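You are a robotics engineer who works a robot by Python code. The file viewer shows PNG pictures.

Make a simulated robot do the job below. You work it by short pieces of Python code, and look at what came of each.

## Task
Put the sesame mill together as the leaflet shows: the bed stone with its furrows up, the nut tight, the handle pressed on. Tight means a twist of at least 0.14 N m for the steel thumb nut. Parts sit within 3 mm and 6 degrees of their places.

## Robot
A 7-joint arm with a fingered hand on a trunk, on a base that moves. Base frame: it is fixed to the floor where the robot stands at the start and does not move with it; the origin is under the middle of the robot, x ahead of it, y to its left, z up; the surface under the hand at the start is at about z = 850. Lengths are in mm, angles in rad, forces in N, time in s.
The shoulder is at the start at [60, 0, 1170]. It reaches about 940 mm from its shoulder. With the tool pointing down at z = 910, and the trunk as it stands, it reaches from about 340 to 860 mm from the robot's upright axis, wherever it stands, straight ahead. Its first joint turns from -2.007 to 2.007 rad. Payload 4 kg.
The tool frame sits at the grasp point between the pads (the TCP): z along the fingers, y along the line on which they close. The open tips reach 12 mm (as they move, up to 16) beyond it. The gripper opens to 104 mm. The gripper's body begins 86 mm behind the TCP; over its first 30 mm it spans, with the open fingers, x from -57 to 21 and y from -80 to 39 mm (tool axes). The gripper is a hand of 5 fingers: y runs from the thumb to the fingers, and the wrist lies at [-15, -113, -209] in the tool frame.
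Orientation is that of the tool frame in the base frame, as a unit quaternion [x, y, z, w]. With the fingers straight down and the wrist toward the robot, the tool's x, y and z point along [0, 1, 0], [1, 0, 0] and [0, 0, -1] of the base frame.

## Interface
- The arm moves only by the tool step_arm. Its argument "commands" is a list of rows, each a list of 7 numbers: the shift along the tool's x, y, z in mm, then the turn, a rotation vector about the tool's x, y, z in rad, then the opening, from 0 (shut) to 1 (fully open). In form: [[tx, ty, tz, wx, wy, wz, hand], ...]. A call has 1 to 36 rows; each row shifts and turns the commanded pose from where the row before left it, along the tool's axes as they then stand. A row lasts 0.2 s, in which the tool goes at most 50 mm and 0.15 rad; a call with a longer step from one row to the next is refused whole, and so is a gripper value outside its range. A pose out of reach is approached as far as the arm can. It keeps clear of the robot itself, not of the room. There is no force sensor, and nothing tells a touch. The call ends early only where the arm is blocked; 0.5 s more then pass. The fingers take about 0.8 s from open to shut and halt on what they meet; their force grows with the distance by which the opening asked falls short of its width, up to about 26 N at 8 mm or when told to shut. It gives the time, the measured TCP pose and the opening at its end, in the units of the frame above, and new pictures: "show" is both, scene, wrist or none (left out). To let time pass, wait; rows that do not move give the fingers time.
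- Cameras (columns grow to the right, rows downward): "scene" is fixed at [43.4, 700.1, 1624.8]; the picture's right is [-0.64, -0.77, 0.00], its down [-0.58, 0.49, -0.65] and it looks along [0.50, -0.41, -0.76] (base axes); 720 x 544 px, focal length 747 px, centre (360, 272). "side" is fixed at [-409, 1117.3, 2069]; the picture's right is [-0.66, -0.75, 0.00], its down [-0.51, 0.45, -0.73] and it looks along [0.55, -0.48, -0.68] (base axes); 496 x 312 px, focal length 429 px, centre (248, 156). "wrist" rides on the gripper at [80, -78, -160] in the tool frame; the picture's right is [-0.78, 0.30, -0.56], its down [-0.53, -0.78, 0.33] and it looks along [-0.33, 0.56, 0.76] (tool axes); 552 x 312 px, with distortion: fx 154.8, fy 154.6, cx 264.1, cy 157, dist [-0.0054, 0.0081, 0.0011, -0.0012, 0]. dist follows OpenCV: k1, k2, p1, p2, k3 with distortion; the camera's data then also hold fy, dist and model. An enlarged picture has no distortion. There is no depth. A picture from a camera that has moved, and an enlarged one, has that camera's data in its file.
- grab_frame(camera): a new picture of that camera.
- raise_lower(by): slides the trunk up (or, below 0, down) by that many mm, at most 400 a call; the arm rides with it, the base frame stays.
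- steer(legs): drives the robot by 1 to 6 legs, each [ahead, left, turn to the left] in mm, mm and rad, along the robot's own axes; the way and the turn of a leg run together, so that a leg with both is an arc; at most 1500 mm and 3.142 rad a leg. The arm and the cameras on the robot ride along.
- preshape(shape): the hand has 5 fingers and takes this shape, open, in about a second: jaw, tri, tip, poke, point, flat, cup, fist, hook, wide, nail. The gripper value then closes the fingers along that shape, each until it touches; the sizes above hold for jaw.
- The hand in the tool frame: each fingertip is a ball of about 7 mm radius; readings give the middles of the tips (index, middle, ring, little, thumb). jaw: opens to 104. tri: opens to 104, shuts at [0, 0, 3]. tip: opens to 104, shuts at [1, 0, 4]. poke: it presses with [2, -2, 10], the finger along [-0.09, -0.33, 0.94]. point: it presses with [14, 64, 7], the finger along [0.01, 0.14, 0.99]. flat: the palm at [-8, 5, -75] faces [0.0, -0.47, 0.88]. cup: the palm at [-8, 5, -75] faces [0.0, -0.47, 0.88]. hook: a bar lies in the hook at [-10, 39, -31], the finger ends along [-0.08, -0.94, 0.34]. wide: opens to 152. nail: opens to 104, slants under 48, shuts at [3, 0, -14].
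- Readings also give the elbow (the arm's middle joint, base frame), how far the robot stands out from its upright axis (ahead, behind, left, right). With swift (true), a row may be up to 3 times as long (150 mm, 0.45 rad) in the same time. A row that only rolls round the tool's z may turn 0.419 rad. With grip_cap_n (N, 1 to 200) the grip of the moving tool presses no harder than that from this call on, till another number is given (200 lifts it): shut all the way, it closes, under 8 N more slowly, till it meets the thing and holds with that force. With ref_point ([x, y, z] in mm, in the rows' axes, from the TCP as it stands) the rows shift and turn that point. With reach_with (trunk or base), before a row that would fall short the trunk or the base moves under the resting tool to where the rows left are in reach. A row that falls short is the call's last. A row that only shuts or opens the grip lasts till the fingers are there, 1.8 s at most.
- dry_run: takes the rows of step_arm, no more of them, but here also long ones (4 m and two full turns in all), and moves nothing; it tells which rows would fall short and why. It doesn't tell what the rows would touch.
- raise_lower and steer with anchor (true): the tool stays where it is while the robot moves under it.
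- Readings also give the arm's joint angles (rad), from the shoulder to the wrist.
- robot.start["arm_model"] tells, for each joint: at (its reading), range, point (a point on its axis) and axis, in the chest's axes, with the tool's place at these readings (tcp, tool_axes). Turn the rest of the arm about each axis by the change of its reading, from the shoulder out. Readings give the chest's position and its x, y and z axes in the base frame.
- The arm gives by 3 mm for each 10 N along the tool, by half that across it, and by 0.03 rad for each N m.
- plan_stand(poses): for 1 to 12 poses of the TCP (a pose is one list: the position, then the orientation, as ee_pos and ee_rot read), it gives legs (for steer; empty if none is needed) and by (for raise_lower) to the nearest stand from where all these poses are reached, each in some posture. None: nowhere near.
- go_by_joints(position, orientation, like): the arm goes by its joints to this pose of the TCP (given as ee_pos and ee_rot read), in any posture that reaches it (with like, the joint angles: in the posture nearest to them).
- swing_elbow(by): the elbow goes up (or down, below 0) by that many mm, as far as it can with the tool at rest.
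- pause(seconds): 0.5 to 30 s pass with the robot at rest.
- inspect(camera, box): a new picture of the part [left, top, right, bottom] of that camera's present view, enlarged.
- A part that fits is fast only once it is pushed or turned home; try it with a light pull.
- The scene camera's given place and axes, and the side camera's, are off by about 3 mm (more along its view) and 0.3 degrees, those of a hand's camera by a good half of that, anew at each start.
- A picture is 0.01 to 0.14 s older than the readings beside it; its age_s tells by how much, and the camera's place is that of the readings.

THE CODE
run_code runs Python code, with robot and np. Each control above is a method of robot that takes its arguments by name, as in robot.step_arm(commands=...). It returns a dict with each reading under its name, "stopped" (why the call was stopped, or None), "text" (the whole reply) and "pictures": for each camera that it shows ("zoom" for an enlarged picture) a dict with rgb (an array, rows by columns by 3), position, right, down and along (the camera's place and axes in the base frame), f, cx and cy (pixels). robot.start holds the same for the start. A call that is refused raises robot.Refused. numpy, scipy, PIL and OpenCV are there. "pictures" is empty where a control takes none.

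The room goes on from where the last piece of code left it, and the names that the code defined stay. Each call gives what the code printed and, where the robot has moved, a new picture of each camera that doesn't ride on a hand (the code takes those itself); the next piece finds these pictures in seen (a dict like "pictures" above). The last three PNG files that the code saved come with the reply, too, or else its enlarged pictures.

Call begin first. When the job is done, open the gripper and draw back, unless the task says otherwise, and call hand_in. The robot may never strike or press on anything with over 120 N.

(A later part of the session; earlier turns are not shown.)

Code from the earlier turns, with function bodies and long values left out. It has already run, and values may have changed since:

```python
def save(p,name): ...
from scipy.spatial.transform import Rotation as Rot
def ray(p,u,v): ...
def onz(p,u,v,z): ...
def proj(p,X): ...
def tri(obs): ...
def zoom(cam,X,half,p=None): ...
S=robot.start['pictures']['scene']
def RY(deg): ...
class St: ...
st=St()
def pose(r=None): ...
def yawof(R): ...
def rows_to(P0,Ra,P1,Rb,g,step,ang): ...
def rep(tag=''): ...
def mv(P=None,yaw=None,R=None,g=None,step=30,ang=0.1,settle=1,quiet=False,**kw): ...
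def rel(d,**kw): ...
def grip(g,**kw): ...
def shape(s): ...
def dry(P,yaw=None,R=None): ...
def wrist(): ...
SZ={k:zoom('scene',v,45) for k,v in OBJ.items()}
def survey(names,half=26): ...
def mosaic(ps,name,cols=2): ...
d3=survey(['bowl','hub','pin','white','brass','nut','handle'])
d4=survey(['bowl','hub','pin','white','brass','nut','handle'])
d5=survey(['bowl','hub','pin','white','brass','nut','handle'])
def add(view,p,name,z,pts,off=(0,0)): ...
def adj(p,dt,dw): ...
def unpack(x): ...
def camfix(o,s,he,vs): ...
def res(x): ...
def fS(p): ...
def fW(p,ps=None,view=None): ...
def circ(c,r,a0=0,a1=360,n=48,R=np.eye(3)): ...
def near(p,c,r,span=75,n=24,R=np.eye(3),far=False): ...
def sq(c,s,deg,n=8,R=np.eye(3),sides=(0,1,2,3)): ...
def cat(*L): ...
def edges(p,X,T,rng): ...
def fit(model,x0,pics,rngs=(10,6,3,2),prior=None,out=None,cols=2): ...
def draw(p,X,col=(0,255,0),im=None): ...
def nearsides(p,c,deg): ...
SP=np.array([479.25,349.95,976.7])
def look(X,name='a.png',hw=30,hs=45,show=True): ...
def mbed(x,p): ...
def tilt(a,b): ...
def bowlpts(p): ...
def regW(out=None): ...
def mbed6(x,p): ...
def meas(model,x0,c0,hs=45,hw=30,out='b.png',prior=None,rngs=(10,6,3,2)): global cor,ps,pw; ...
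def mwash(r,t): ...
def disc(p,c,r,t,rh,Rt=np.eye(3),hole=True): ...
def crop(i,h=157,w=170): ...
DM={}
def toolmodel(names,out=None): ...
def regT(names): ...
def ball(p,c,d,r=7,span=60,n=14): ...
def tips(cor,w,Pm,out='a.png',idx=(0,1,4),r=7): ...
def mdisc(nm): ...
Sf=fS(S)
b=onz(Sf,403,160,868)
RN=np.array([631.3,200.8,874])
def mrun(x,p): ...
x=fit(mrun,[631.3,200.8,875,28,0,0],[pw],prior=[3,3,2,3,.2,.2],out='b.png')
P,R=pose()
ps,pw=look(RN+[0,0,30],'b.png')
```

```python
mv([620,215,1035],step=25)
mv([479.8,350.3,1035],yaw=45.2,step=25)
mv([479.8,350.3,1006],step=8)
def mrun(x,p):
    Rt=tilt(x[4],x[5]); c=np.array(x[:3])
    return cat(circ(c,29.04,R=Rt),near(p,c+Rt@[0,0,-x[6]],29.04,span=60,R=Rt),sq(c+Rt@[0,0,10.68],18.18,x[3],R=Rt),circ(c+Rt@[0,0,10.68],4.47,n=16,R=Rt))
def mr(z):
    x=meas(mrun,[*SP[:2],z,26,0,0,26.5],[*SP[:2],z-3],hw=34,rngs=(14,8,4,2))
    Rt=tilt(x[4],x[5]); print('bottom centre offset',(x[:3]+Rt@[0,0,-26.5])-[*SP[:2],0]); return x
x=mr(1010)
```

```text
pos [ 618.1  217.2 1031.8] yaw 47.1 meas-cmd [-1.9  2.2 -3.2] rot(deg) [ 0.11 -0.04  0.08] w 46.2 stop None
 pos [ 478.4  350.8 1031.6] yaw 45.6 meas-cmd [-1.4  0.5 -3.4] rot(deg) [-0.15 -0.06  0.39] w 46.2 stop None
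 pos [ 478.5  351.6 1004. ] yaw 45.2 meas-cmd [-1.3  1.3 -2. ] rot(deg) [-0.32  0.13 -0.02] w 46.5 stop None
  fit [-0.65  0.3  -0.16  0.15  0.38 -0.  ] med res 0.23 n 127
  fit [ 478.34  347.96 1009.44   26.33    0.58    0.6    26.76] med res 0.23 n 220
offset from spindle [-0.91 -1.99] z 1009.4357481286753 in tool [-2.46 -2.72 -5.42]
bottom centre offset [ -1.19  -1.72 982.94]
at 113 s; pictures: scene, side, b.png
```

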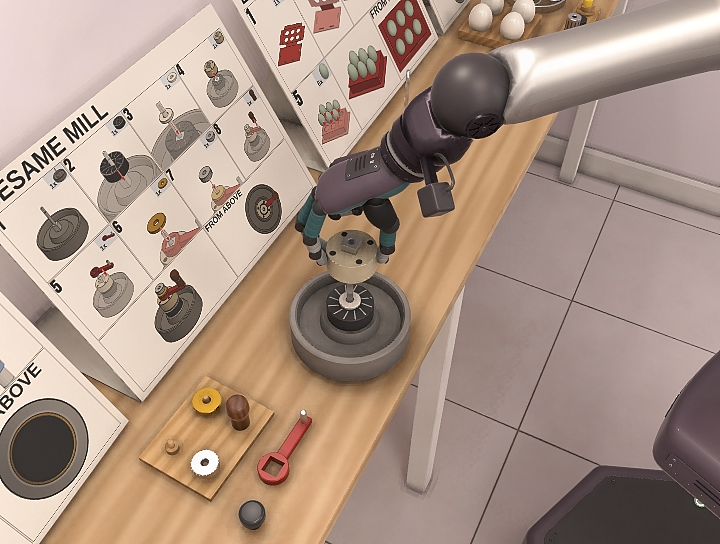

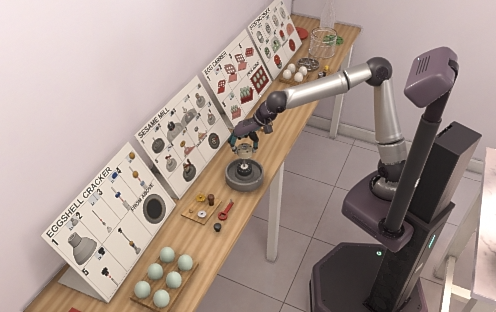

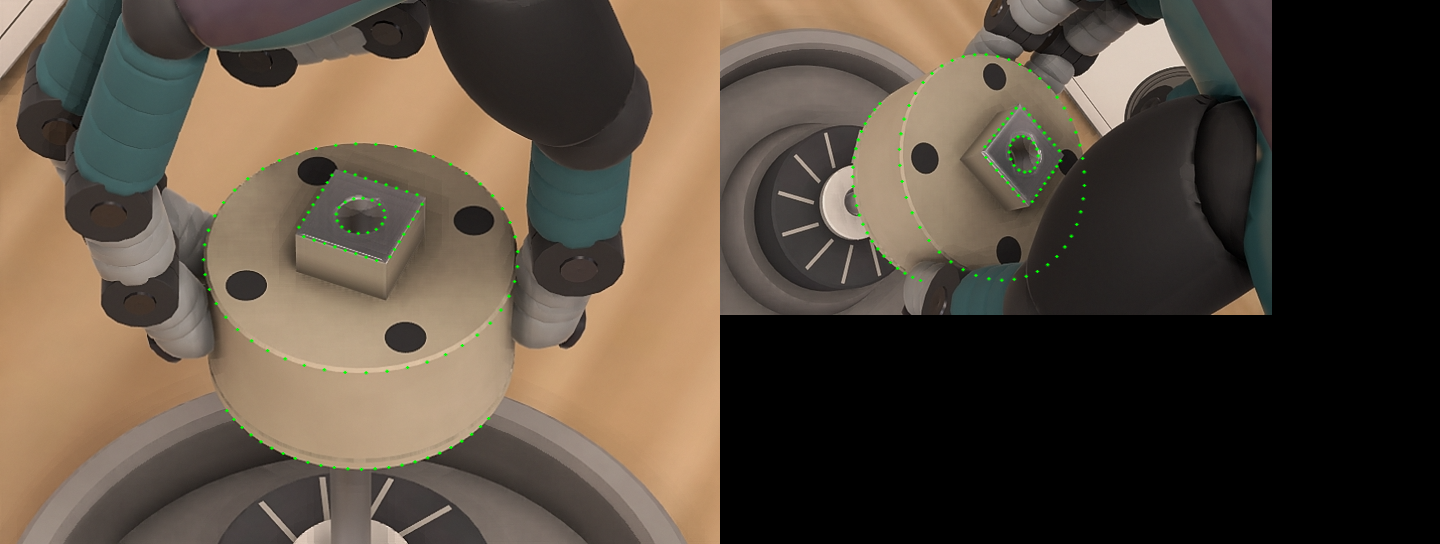

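```python
mv(st.P+[0.95,1.9,-3],R=tilt(-0.5,-0.5)@st.R)
x=mr(1006.5)
```

```text
pos [ 478.   353.2 1000.1] yaw 45.2 meas-cmd [-2.75  1.   -2.9 ] rot(deg) [-0.2   0.29  0.03] w 46.5 stop None
  fit [0.33 1.41 0.98 0.21 0.09 0.  ] med res 0.14 n 129
  fit [ 478.84  350.54 1006.03   26.79    0.26    0.29   26.82] med res 0.26 n 222
offset from spindle [-0.41  0.59] z 1006.0325316887687 in tool [-2.54 -1.33 -5.9 ]
bottom centre offset [ -0.54   0.7  979.53]
at 114 s; pictures: scene, side, b.png
```

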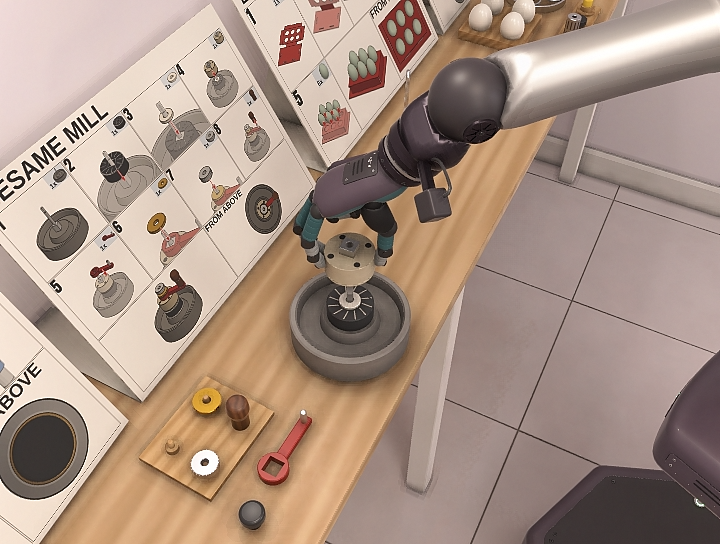

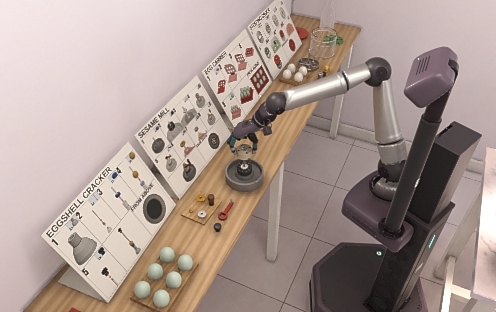

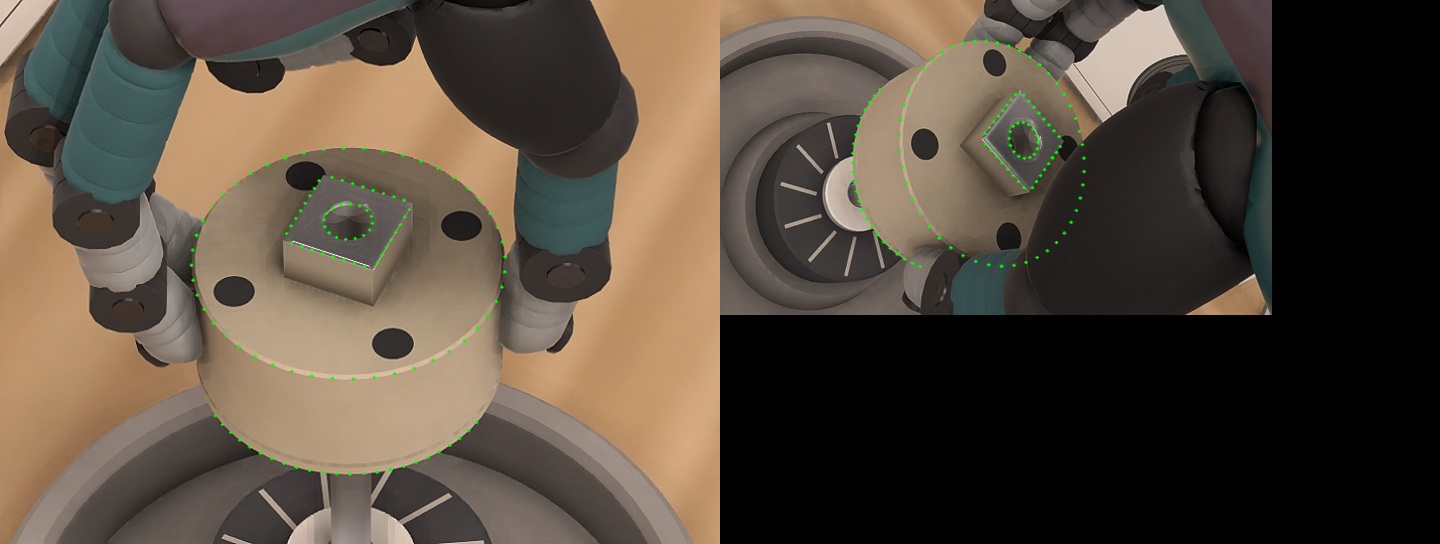

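```python
rel([0.5,-0.55,0])
rel([0,0,-11],step=1.5)
x=mr(995); print(st.r['fingertips'])
```

```text
pos [ 479.8  354.2 1000.4] yaw 45.2 meas-cmd [-1.45  2.55 -2.6 ] rot(deg) [-0.2   0.29  0.03] w 45.9 stop None
 pos [479.1 352.9 989.5] yaw 45.2 meas-cmd [-2.15  1.25 -2.5 ] rot(deg) [-0.2   0.29 -0.02] w 45.9 stop None
  fit [-0.19  0.89  0.22  0.1   0.19 -0.  ] med res 0.22 n 127
  fit [479.02 350.2  995.24  26.04   0.1    0.46  26.76] med res 0.27 n 222
offset from spindle [-0.23  0.25] z 995.2434222245616 in tool [-1.91 -2.01 -5.71]
bottom centre offset [ -0.44   0.29 968.74]
[[8.7, 29.2, 3.3], [-7.2, 29.2, 4.2], [-25.3, -3.6, -65.0], [-37.1, -5.1, -69.9], [1.1, -35.6, 2.5]]
at 117 s; pictures: scene, side, b.png
```

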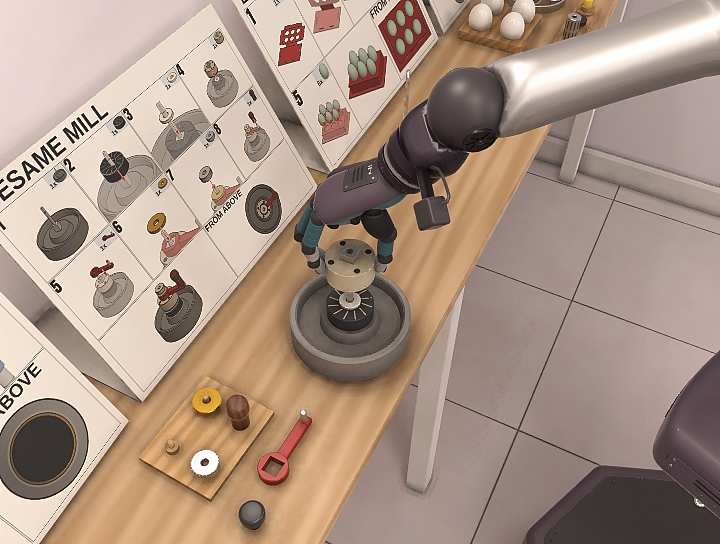

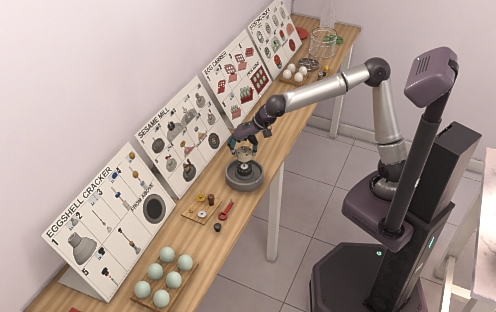

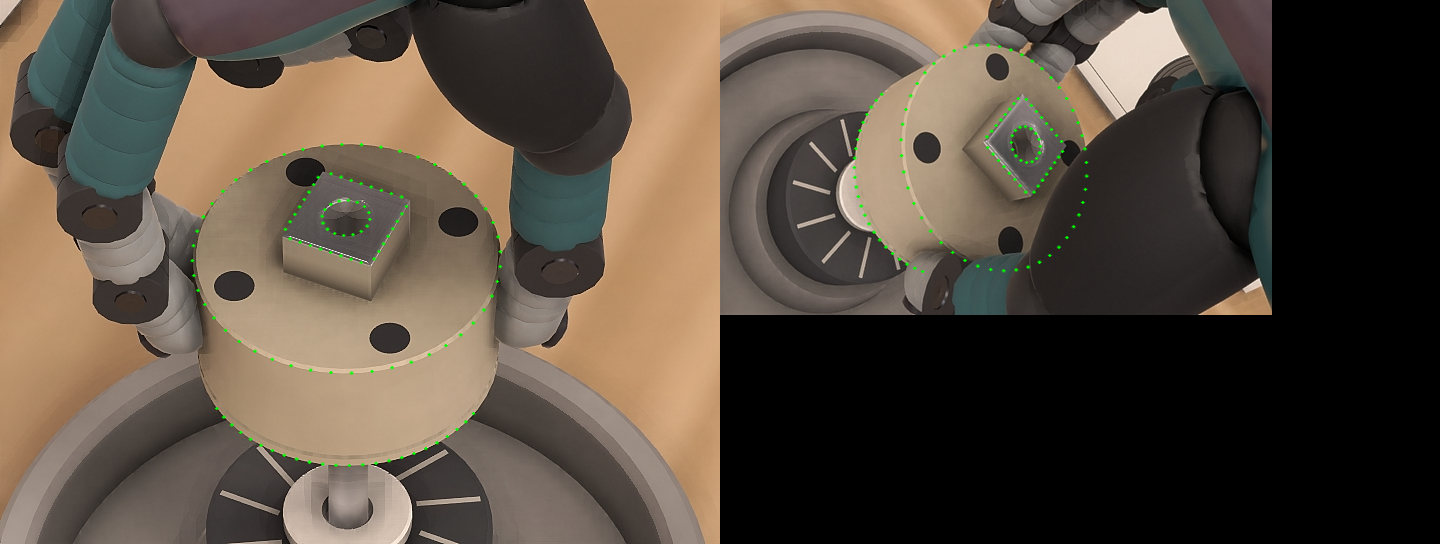

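```python
rel([0.25,-0.2,-25],step=3)
x=mr(970)
if abs(x[2]-970.2)<1.5:
    rel([0,0,-(x[2]-946.5)],step=3)
    x=mr(946.5)
print(st.r['fingertips'])
```

```text
pos [479.2 353.1 963.9] yaw 45.1 meas-cmd [-2.3   1.65 -3.1 ] rot(deg) [ 0.01  0.21 -0.12] w 46.0 stop None
  fit [0.54 0.91 2.18 0.09 0.17 0.  ] med res 0.12 n 127
  fit [479.41 350.02 969.72  26.88   0.18   0.53  26.72] med res 0.21 n 223
offset from spindle [0.16 0.07] z 969.7188280920993 in tool [-2.38 -2.04 -5.79]
bottom centre offset [ -0.08   0.16 943.22]
 pos [478.4 353.7 941.1] yaw 45.2 meas-cmd [-3.1   2.25 -2.68] rot(deg) [-0.1   0.25 -0.02] w 45.8 stop None
  fit [-0.13  0.2   1.1   0.03  0.1  -0.  ] med res 0.23 n 120
  fit [479.7  349.75 947.06  27.9    0.24   0.71  26.76] med res 0.26 n 217
offset from spindle [ 0.45 -0.2 ] z 947.0568675528788 in tool [-3.76 -1.91 -5.91]
bottom centre offset [  0.12  -0.09 920.56]
[[8.7, 29.2, 3.3], [-7.2, 29.2, 4.2], [-25.3, -3.6, -65.0], [-37.1, -5.1, -69.9], [-0.6, -36.0, 2.5]]
at 121 s; pictures: scene, side, b.png
```

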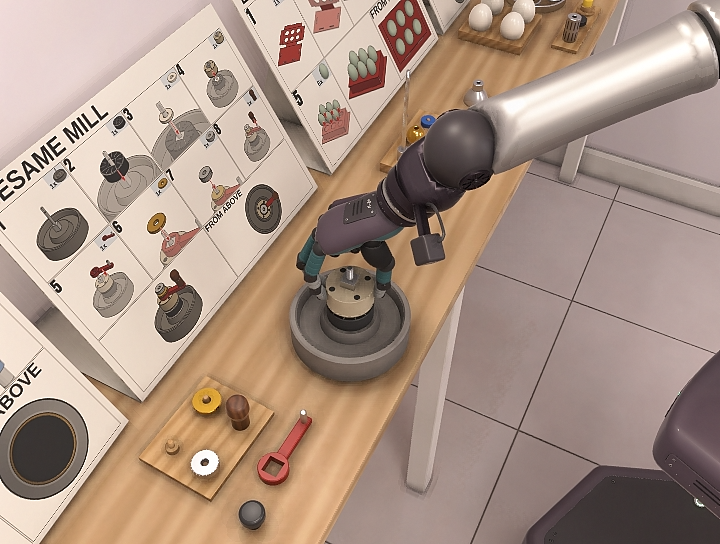

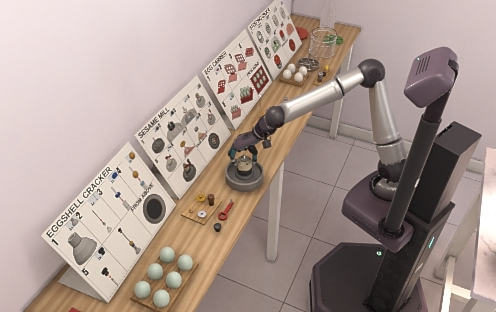

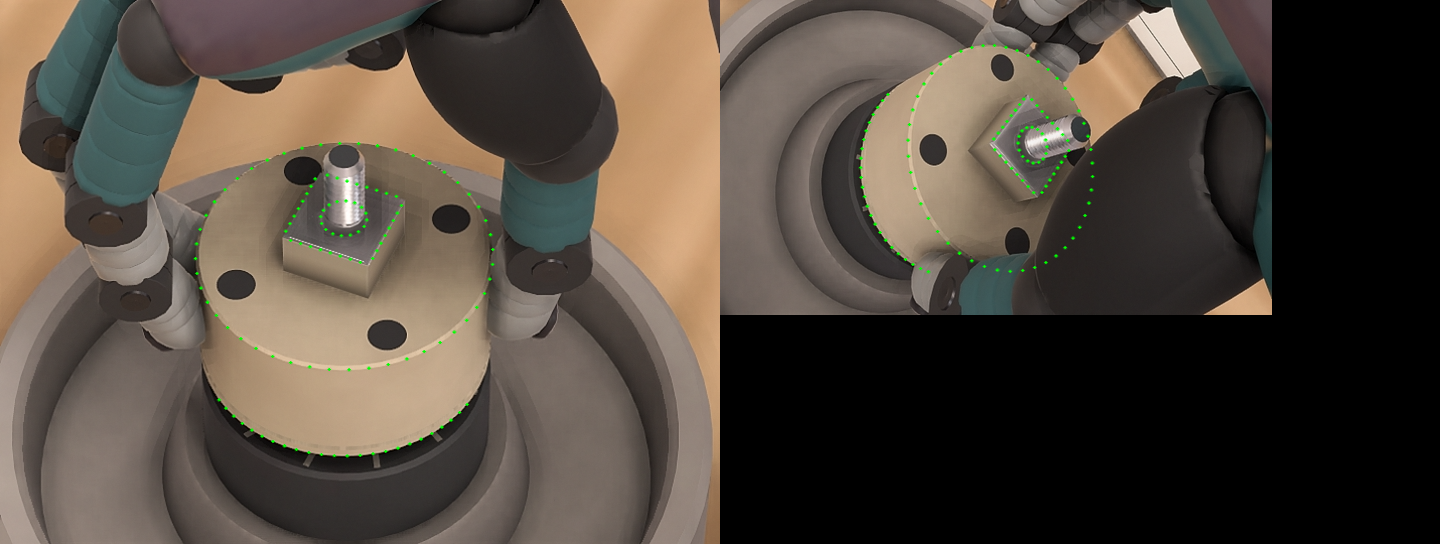

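```python
mv(st.P+[0,0,-3],R=Rot.from_euler('z',-1.5,degrees=True).as_matrix()@st.R,step=1.5)
x=mr(944.5)
grip(0.72)
rel([0,0,80],step=12)
x=mr(944.5); XR=x.copy()
```

```text
pos [480.9 352.7 937.6] yaw 43.7 meas-cmd [-0.6   1.25 -3.18] rot(deg) [0.12 0.16 0.04] w 45.8 stop None
  fit [-0.14  0.89  1.43  0.22  0.11 -0.  ] med res 0.03 n 119
  fit [480.   349.41 943.42  24.79   0.58   0.44  26.76] med res 0.25 n 215
offset from spindle [ 0.75 -0.54] z 943.4232255781433 in tool [-1.81 -2.93 -5.81]
bottom centre offset [  0.55  -0.27 916.93]
grip pos [479.1 351.8 939.1] yaw 43.7 meas-cmd [-2.4   0.35 -1.68] rot(deg) [0.23 0.11 0.04] w 76.3 stop None
   tips [7.4, 44.4, 3.5] [-8.7, 43.1, 3.4] [0.2, -46.1, 3.0]
 pos [ 478.6  352.8 1017.1] yaw 43.7 meas-cmd [-2.9   1.35 -3.68] rot(deg) [0.23 0.11 0.04] w 76.5 stop None
  fit [0.47 0.52 0.88 0.16 0.13 0.  ] med res 0.05 n 142
  fit [479.14 349.39 942.64  25.46   0.36  -0.02  26.76] med res 0.24 n 238
offset from spindle [-0.11 -0.56] z 942.6405489989228 in tool [-2.23 -2.07 74.48]
bottom centre offset [ -0.11  -0.4  916.14]
at 125 s; pictures: scene, side, b.png
```

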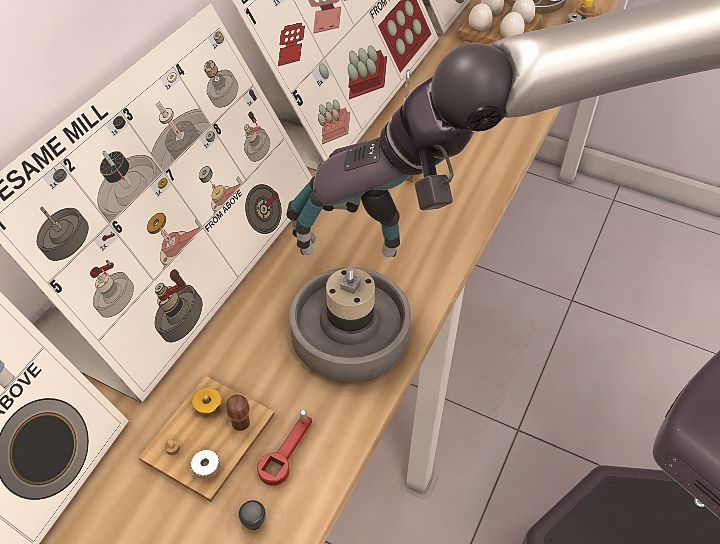

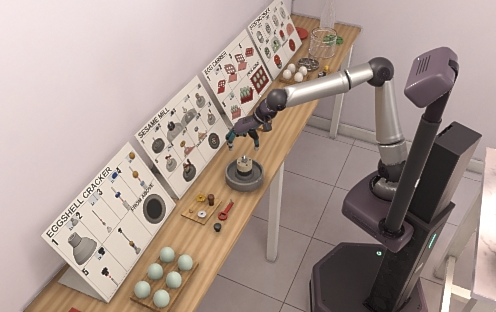

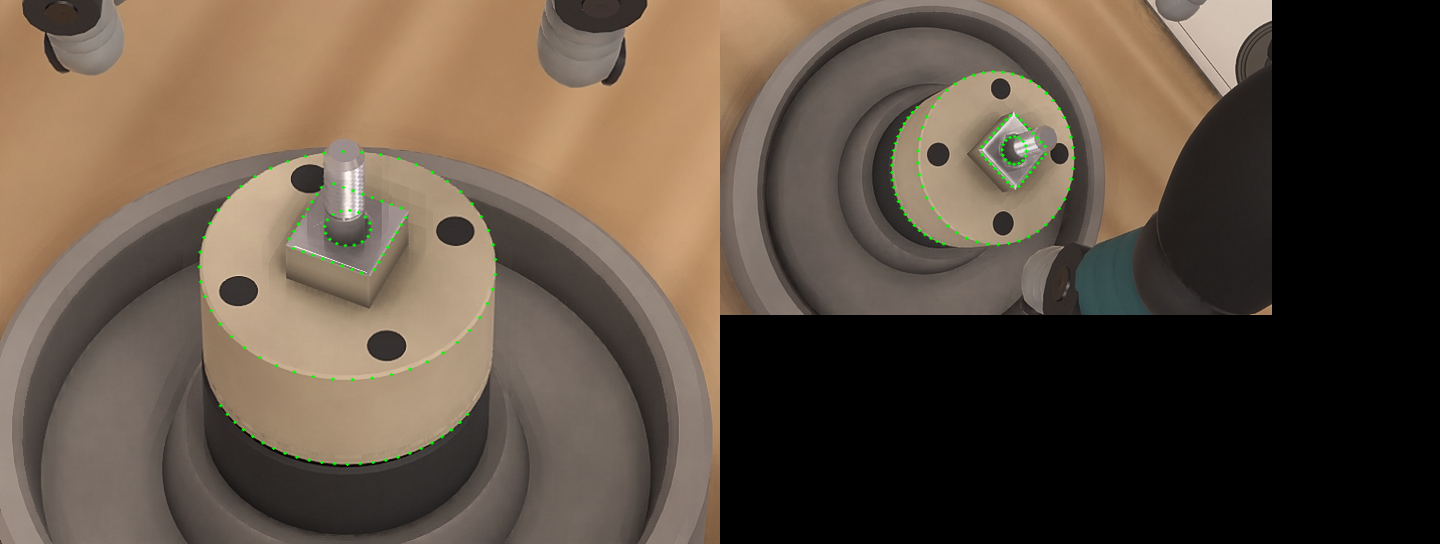

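```python
print(st.r['text'])
mv([440,340,1060],yaw=60,g=0.42)
HV=[]
for yw in (100,140):
    print(dry([440,340,1060],yw))
    mv([440,340,1060],yaw=yw)
    P,R=pose(); HV.append((fS(zoom('scene',P+R@[-25,10,-40],60)),P,R,st.r['fingertips'])); print(st.r['joint angles'],st.r['elbow'])
ims=[]
for p,P,R,F in HV:
    im=draw(p,[P+R@f for f in F]); ims.append(im)
mosaic(ims,'a.png')
mosaic([SZ['handle'],d5['handle'],d4['handle'],d3['handle']],'b.png')
```

```text
t: 125.5
ee_pos: [478.6, 352.8, 1017.1]
ee_rot: [0.393, 0.92, -0.001, 0.004]
width: 76.5
shape: tri
fingertips: [[7.4, 44.4, 3.5], [-8.7, 43.1, 3.4], [-24.9, -7.9, -54.6], [-36.8, -7.9, -61.6], [0.2, -46.1, 3.0]]
joint angles: [0.176, 0.499, 1.15, 1.574, -0.702, 0.754, 0.379]
elbow: [224.5, -25.6, 1295.8]
joints allow a turn about the tool's z of: [2.094, -1.92]
trunk travel left (down, up): [-570.0, 420.0]
robot x, y, heading: [0.5, 0.8, -0.0]
stands out: [543.0, 276.0, 407.0, 276.0]
chest position: [1.6, 0.7, 989.3]
chest axes: [[1.0, 0.0, -0.0013], [0.0, 1.0, -0.0012], [0.0013, 0.0012, 1.0]]
 pos [ 437.6  340.2 1057.4] yaw 60.3 meas-cmd [-2.4  0.2 -2.6] rot(deg) [0.14 0.08 0.34] w 43.8 stop None
every row is in reach
fingertips at the last pose, as now bent (base frame): [[425.0, 369.0, 1053.0], [442.0, 372.0, 1053.0], [464.0, 339.0, 1112.0], [475.0, 340.0, 1119.0], [443.0, 312.0, 1054.0]]
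 pos [ 437.8  339.8 1056.9] yaw 100.2 meas-cmd [-2.2 -0.2 -3.1] rot(deg) [-0.34 -0.03  0.21] w 43.8 stop None
[0.295, 0.897, 1.611, 1.349, -0.534, 1.218, -0.658] [324.1, -81.7, 1208.4]
every row is in reach
fingertips at the last pose, as now bent (base frame): [[411.0, 354.0, 1053.0], [422.0, 367.0, 1053.0], [460.0, 356.0, 1112.0], [467.0, 364.0, 1119.0], [461.0, 322.0, 1054.0]]
 pos [ 439.3  341.3 1056.8] yaw 140.1 meas-cmd [-0.7  1.3 -3.2] rot(deg) [-0.05  0.1   0.05] w 43.8 stop None
[0.031, 1.072, 1.642, 0.997, -0.531, 1.721, -1.241] [369.4, -9.6, 1158.7]
at 131 s; pictures: scene, side, a.png, b.png
```

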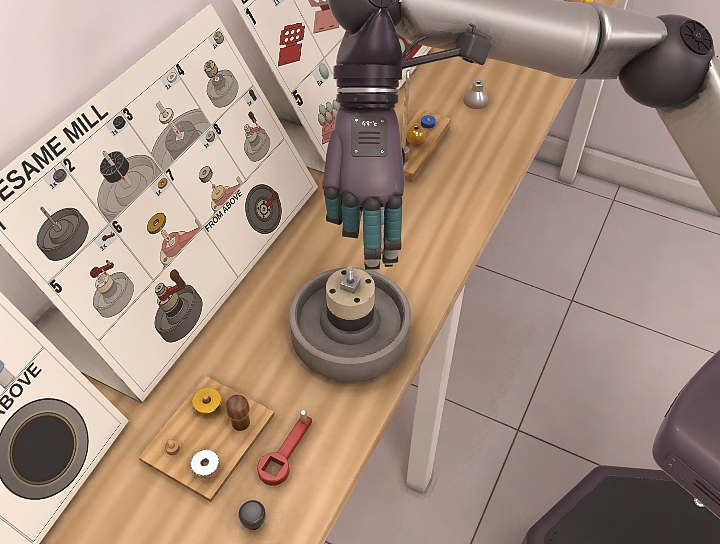

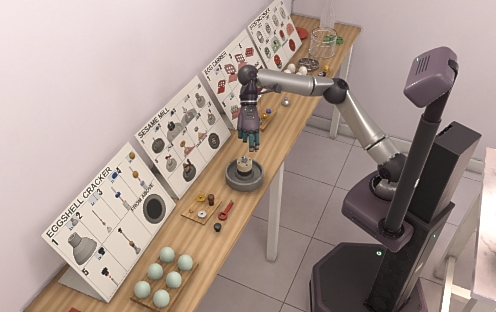

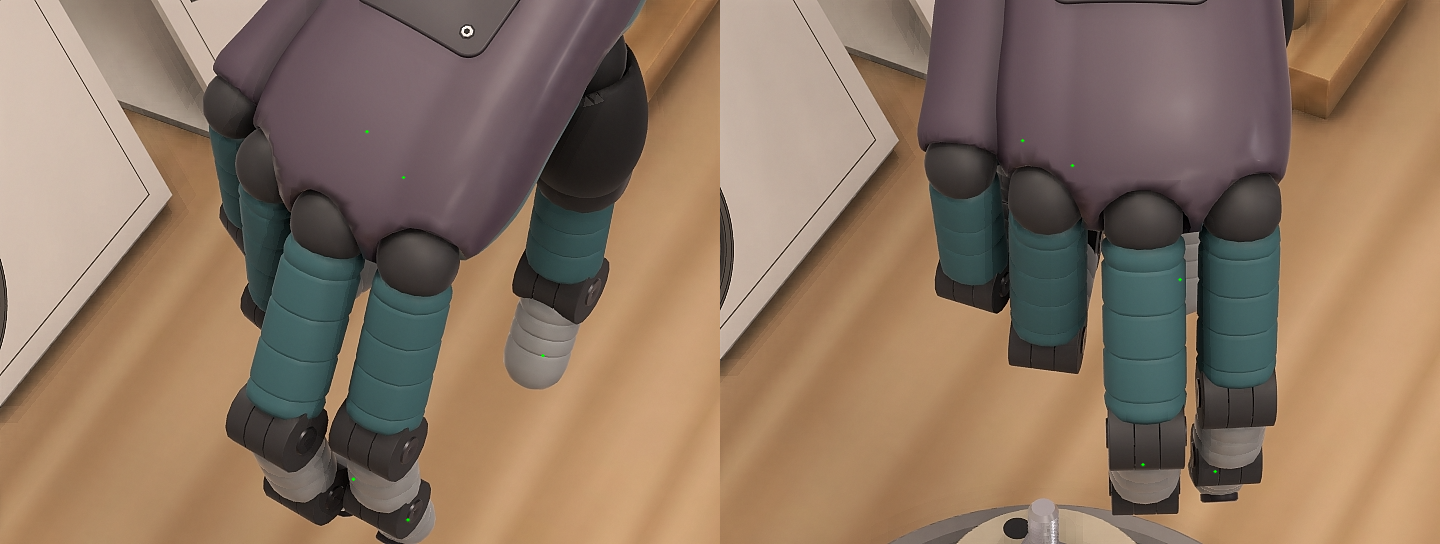

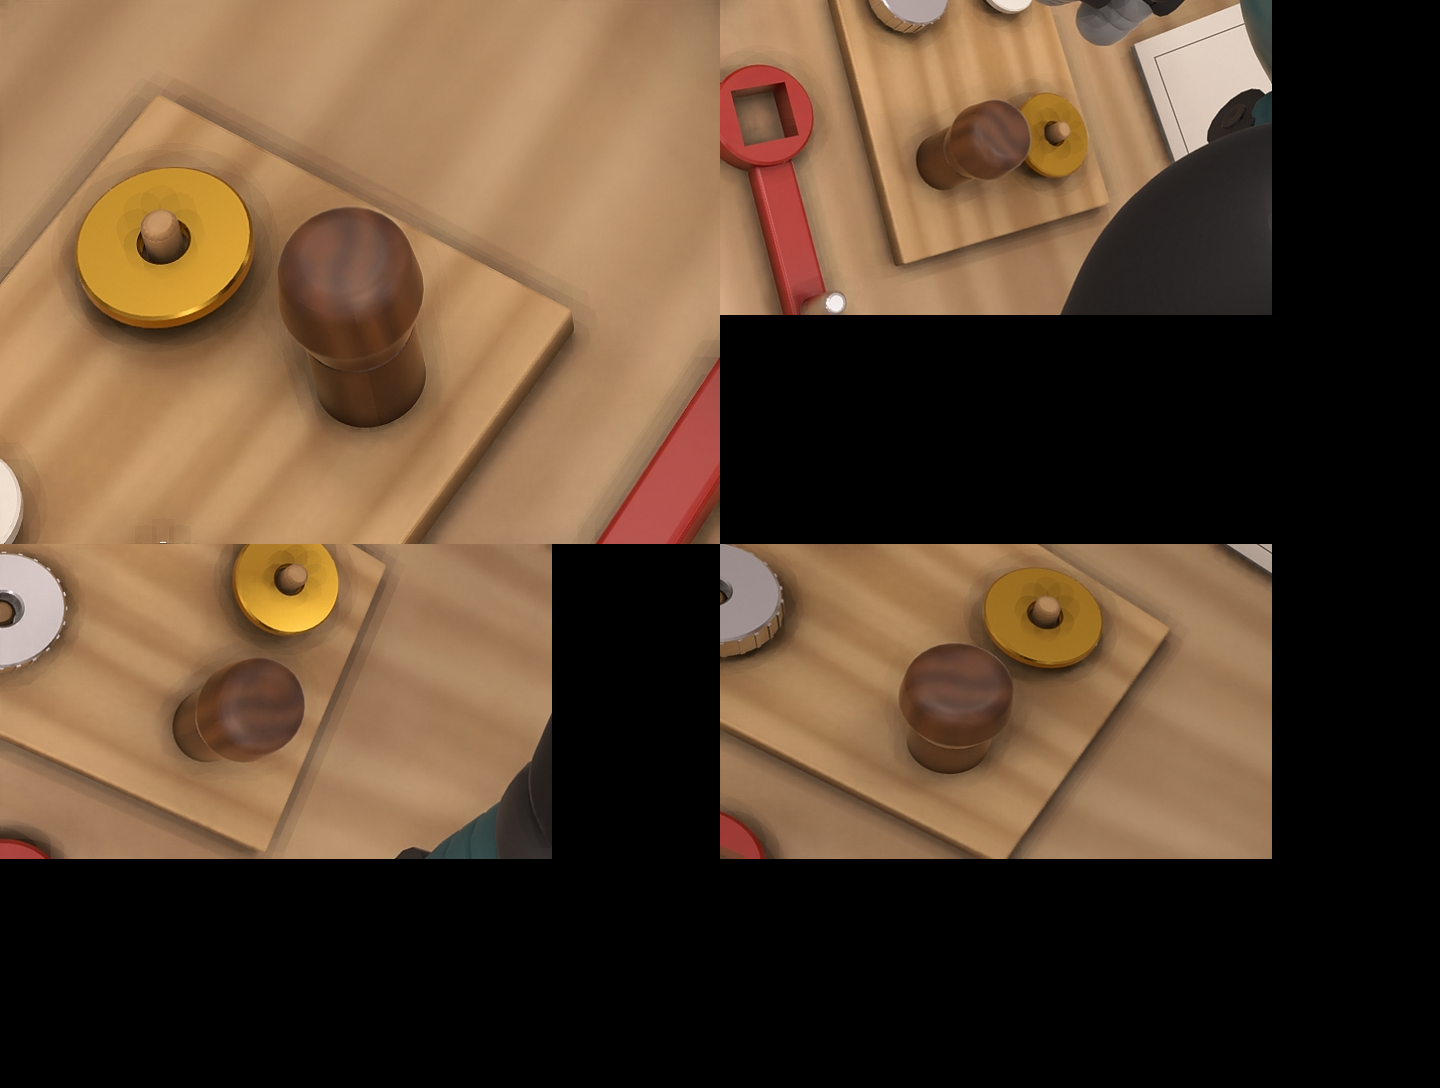

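```python
def intool(p,P,R):
    q=dict(p); q['position']=R.T@(p['position']-P)
    for k in ['right','down','along']: q[k]=R.T@p[k]
    return q
A,B=[intool(*h[:3]) for h in HV]
print('little MCP',tri([(A,230,108),(B,958-720,168)]))
print('little PIP outer',tri([(A,221,222),(B,936-720,285)]))
print('ring PIP outer',tri([(A,241,303),(B,1009-720,352)]))
print('middle PIP outer',tri([(A,227,428),(B,1108-720,450)]))
mv([440,340,1060],yaw=65)
ph=[fS(SZ['handle']),fW(d5['handle'],view=5),fW(d4['handle'],view=4),fW(d3['handle'],view=3)]
c,e=tri([(ph[0],349,250),(ph[1],1002-720,136),(ph[2],268,697-544),(ph[3],958-720,677-544)]); print(c,e)
def mh(x,p):
    c=x[:2]
    return cat(near(p,[*c,x[2]],x[3],span=60,n=14,far=True),near(p,[*c,855],x[4],span=70,n=14),near(p,[*c,x[5]],x[6],span=75,n=14))
xh=fit(mh,[c[0],c[1],c[2]-2,11,10.5,c[2]-16,13],ph,out='a.png',rngs=(12,8,4,2))
pc=[fS(SZ['crank']),fW(d3['hub'],view=3),fW(d4['hub'],view=4),fW(d5['hub'],view=5)]
xc2=fit(lambda x,p:cat(disc(p,x[:3],x[3],x[4],1,hole=False),sq(x[:3]+np.array([0,0,x[7]]),x[5],x[6])),[387.5,535.4,859.6,17.8,10,19.15,22,0.5],pc,rngs=(6,3,2),out='b.png')
```

```text
little MCP (array([-48.5 ,  22.53, -82.26]), [0.01988825675790364, 0.019888256757843604])
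little PIP outer (array([-54.13,  20.55, -44.69]), [0.7682681275778227, 0.7682681275778642])
ring PIP outer (array([-38.37,  32.27, -37.11]), [0.014138663698270666, 0.014138663698316671])
middle PIP outer (array([-16.77,  61.1 , -36.25]), [0.9416876230221836, 0.9416876230220788])
 pos [ 439.   341.1 1056.9] yaw 65.0 meas-cmd [-1.   1.1 -3.1] rot(deg) [-0.06  0.25  0.04] w 43.8 stop None
[457.33 530.76 901.66] [1.3083852412955062, 1.6819698106709027, 1.7213005998292517, 1.505237803295331]
  fit [457.08 531.1  898.65  12.15  10.01 887.25  13.08] med res 0.26 n 165
  fit [387.48 535.39 859.55  17.44  10.25  19.16  22.07   0.82] med res 0.23 n 317
at 135 s; pictures: scene, side, a.png, b.png
```

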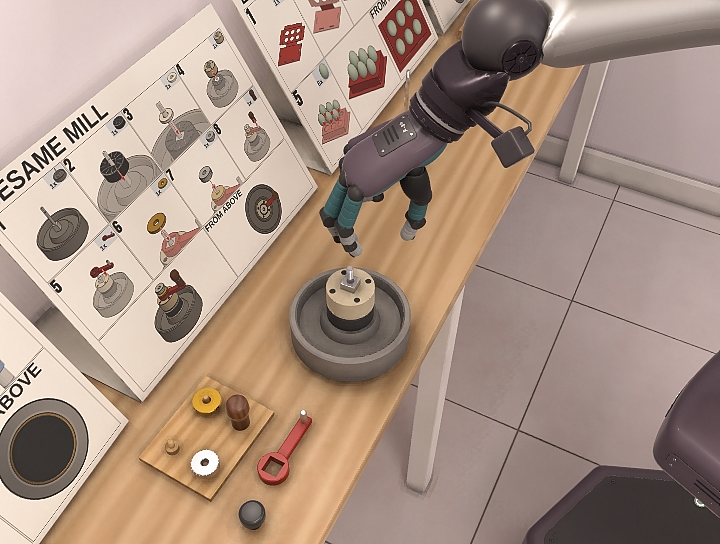

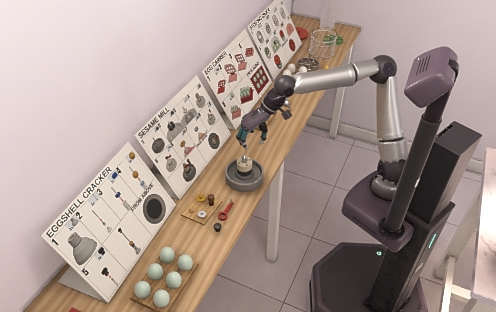

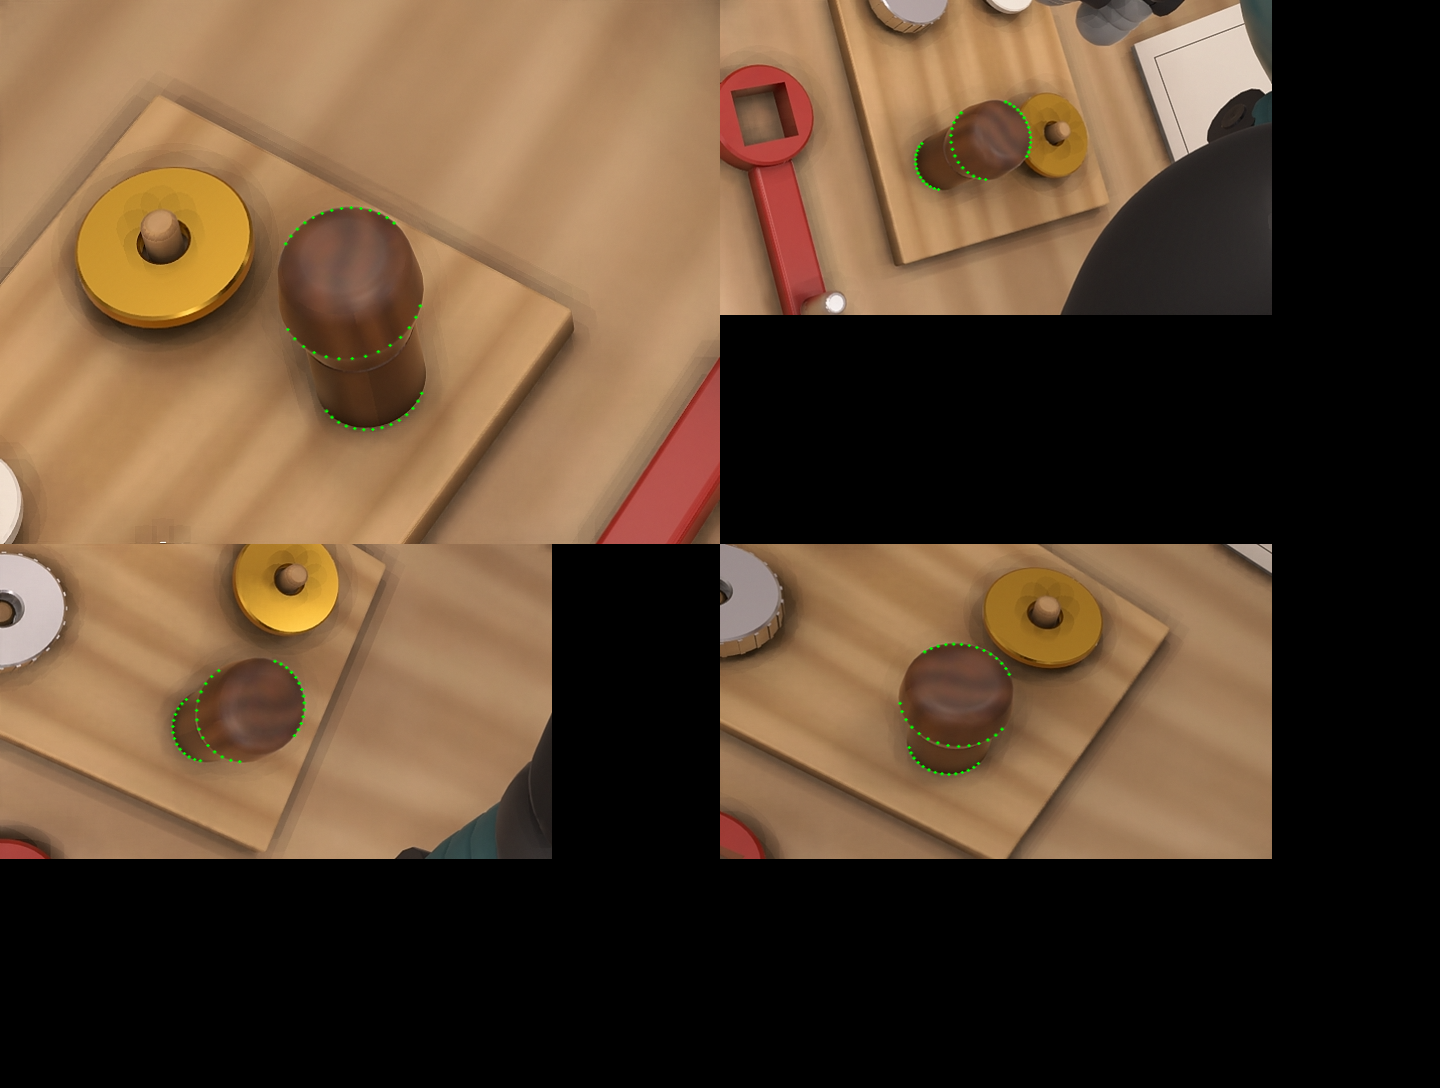

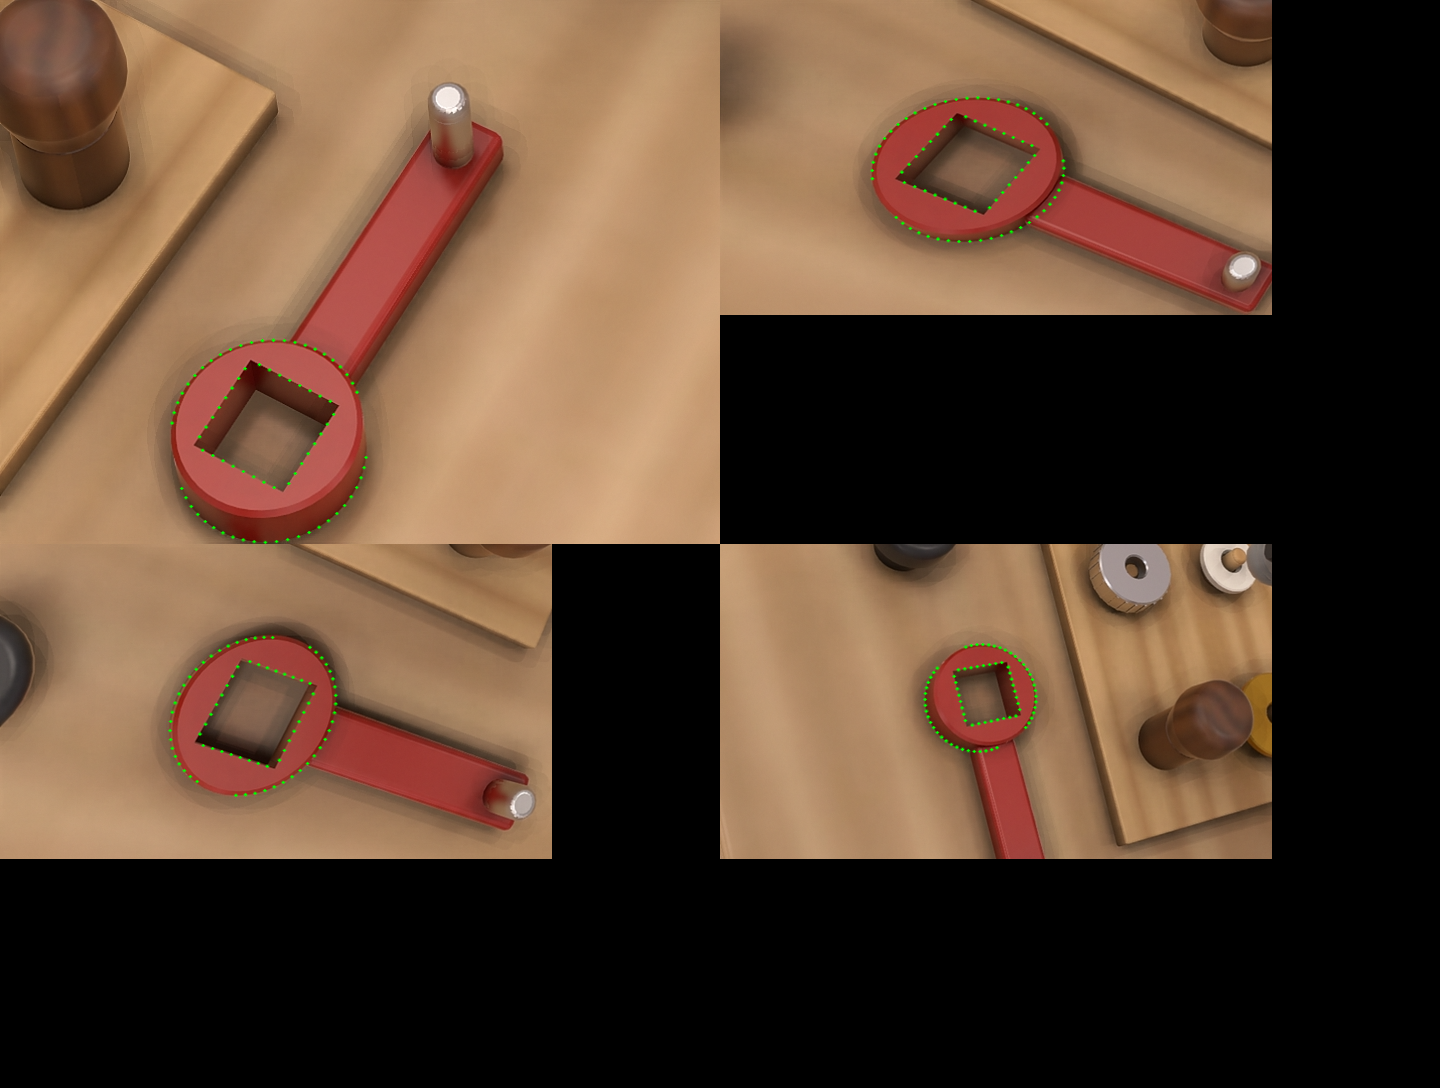

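```python
CR=np.array([387.48,535.39,859.55])
DM['hub']=np.array([*CR,17.44,10.25,1])
mv([388,535.4,1040],yaw=58,g=0.40)
mv([388,535.4,930],step=25)
mv([388,535.0,880],step=10); print(st.r['joint angles'],st.r['elbow'])
def hubpts(p,c,ang,Rt=np.eye(3)):
    c=np.array(c,float)
    return cat(disc(p,c,17.44,10.25,1,Rt,hole=False),sq(c+Rt@[0,0,0.82],19.16,ang,R=Rt))
def regC():
    w=wrist(); pp=[fW(zoom('wrist',CR,34,w)),fW(zoom('wrist',DM['nut'][:3],26,w))]
    def m(x,p): return hubpts(p,CR+x,22.07) if p is pp[0] else disc(p,DM['nut'][:3]+x,*DM['nut'][3:6])
    x=fit(m,[0,0,1.],pp,prior=[2,2,1],out='b.png')
    P,R=pose(); print('tool in model frame',P-x,' minus cmd',P-x-st.P)
    return (lambda q: adj(fW(q),-x,np.zeros(3))),w,P-x
cor,w,Pm=regC()
X=tips(cor,w,Pm+st.R@[-2.3,-0.3,0])
for i in range(3): print(st.R.T@(X[i]-CR))
```

```text
pos [ 384.5  536.8 1035.3] yaw 58.2 meas-cmd [-3.5  1.4 -4.7] rot(deg) [0.  0.  0.2] w 42.2 stop None
 pos [386.3 536.3 925.6] yaw 58.2 meas-cmd [-1.7  0.9 -4.4] rot(deg) [ 0.11 -0.03  0.2 ] w 42.2 stop None
 pos [386.4 536.3 875.7] yaw 57.7 meas-cmd [-1.6  1.3 -4.3] rot(deg) [ 0.03  0.11 -0.27] w 42.2 stop None
[-0.478, 0.808, 0.82, 1.461, -1.058, 0.579, 0.693] [284.7, 118.1, 1232.6]
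  fit [-0.22  0.8   2.8 ] med res 0.18 n 110
tool in model frame [386.62 535.5  872.9 ]  minus cmd [-1.38  0.5  -7.1 ]
  fit [396.35 563.62 870.48 411.04 554.53 870.72 372.9  511.92 871.3    7.01] med res 0.24 n 94
tips [[396.35 563.62 870.48]
 [411.04 554.53 870.72]
 [372.9  511.92 871.3 ]] 
 minus predicted [[-0.34  2.06  1.78]
 [ 0.23  1.88  1.95]
 [ 0.09  2.58  1.28]]
[  7.44  28.64 -10.93]
[ -9.84  28.71 -11.17]
[ -0.08 -27.63 -11.75]
at 140 s; pictures: scene, side, b.png, a.png
```

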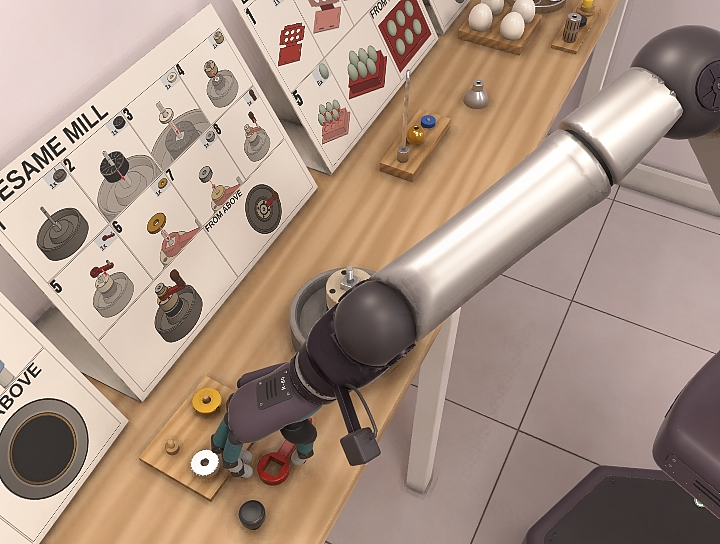

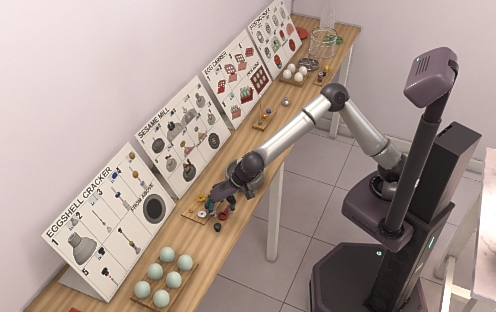

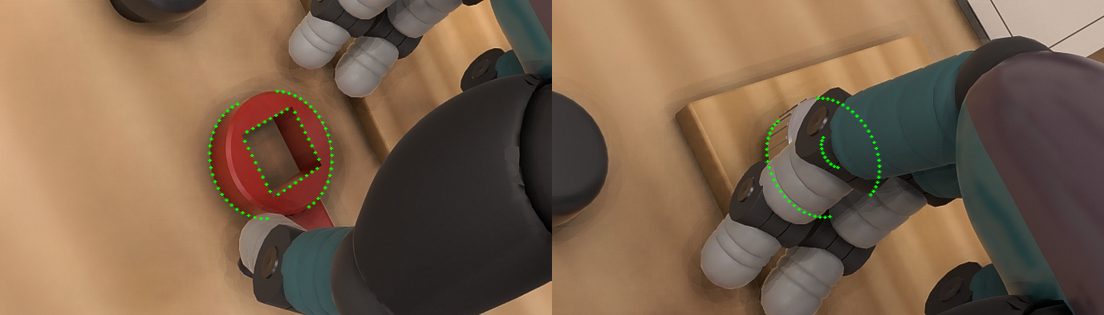

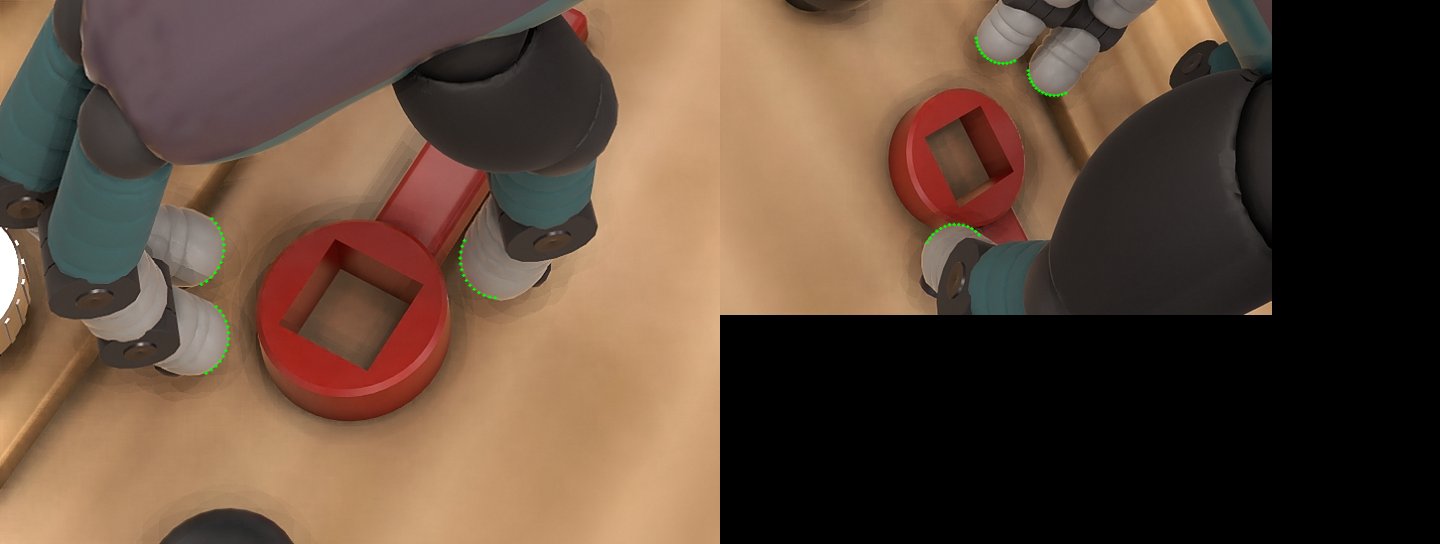

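```python
rel(st.R@[0.8,-1.2,0])
rel([0,0,-12.8],step=2.5)
def regC():
    w=wrist(); pp=[fW(zoom('wrist',CR,30,w))]
    x=fit(lambda x,p:hubpts(p,CR+x,22.07),[0,0,1.5],pp,prior=[2,2,.2])
    P,R=pose(); print('tool in model frame',P-x,' minus cmd',P-x-st.P)
    return (lambda q: adj(fW(q),-x,np.zeros(3))),w,P-x
cor,w,Pm=regC()
X=tips(cor,w,Pm+st.R@[-1.5,0.5,0])
for i in range(3): print(st.R.T@(X[i]-CR))
print(st.r['fingertips'])
```

```text
pos [384.  535.8 876.5] yaw 57.7 meas-cmd [-2.69  1.39 -3.5 ] rot(deg) [ 0.11 -0.03 -0.27] w 42.2 stop None
 pos [383.5 535.3 863.8] yaw 57.7 meas-cmd [-3.19  0.89 -3.4 ] rot(deg) [ 0.03  0.11 -0.27] w 42.2 stop None
  fit [ 0.14 -0.3   1.07] med res 0.03 n 83
tool in model frame [383.36 535.6  862.73]  minus cmd [-3.32  1.2  -4.47]
  fit [394.38 562.95 858.42 409.08 553.83 858.54 370.84 511.19 859.31   7.03] med res 0.32 n 94
tips [[394.38 562.95 858.42]
 [409.08 553.83 858.54]
 [370.84 511.19 859.31]] 
 minus predicted [[ 1.21  0.18 -0.11]
 [ 1.79 -0.02 -0.06]
 [ 1.53  0.64 -0.53]]
[ 8.75 27.03  1.13]
[-8.55 27.08  1.01]
[  1.29 -29.35   0.24]
[[7.7, 27.7, 4.2], [-9.0, 27.7, 4.1], [-24.9, -7.9, -54.6], [-35.8, -8.2, -61.7], [0.0, -29.2, 2.9]]
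at 142 s; pictures: scene, side, a.png
```

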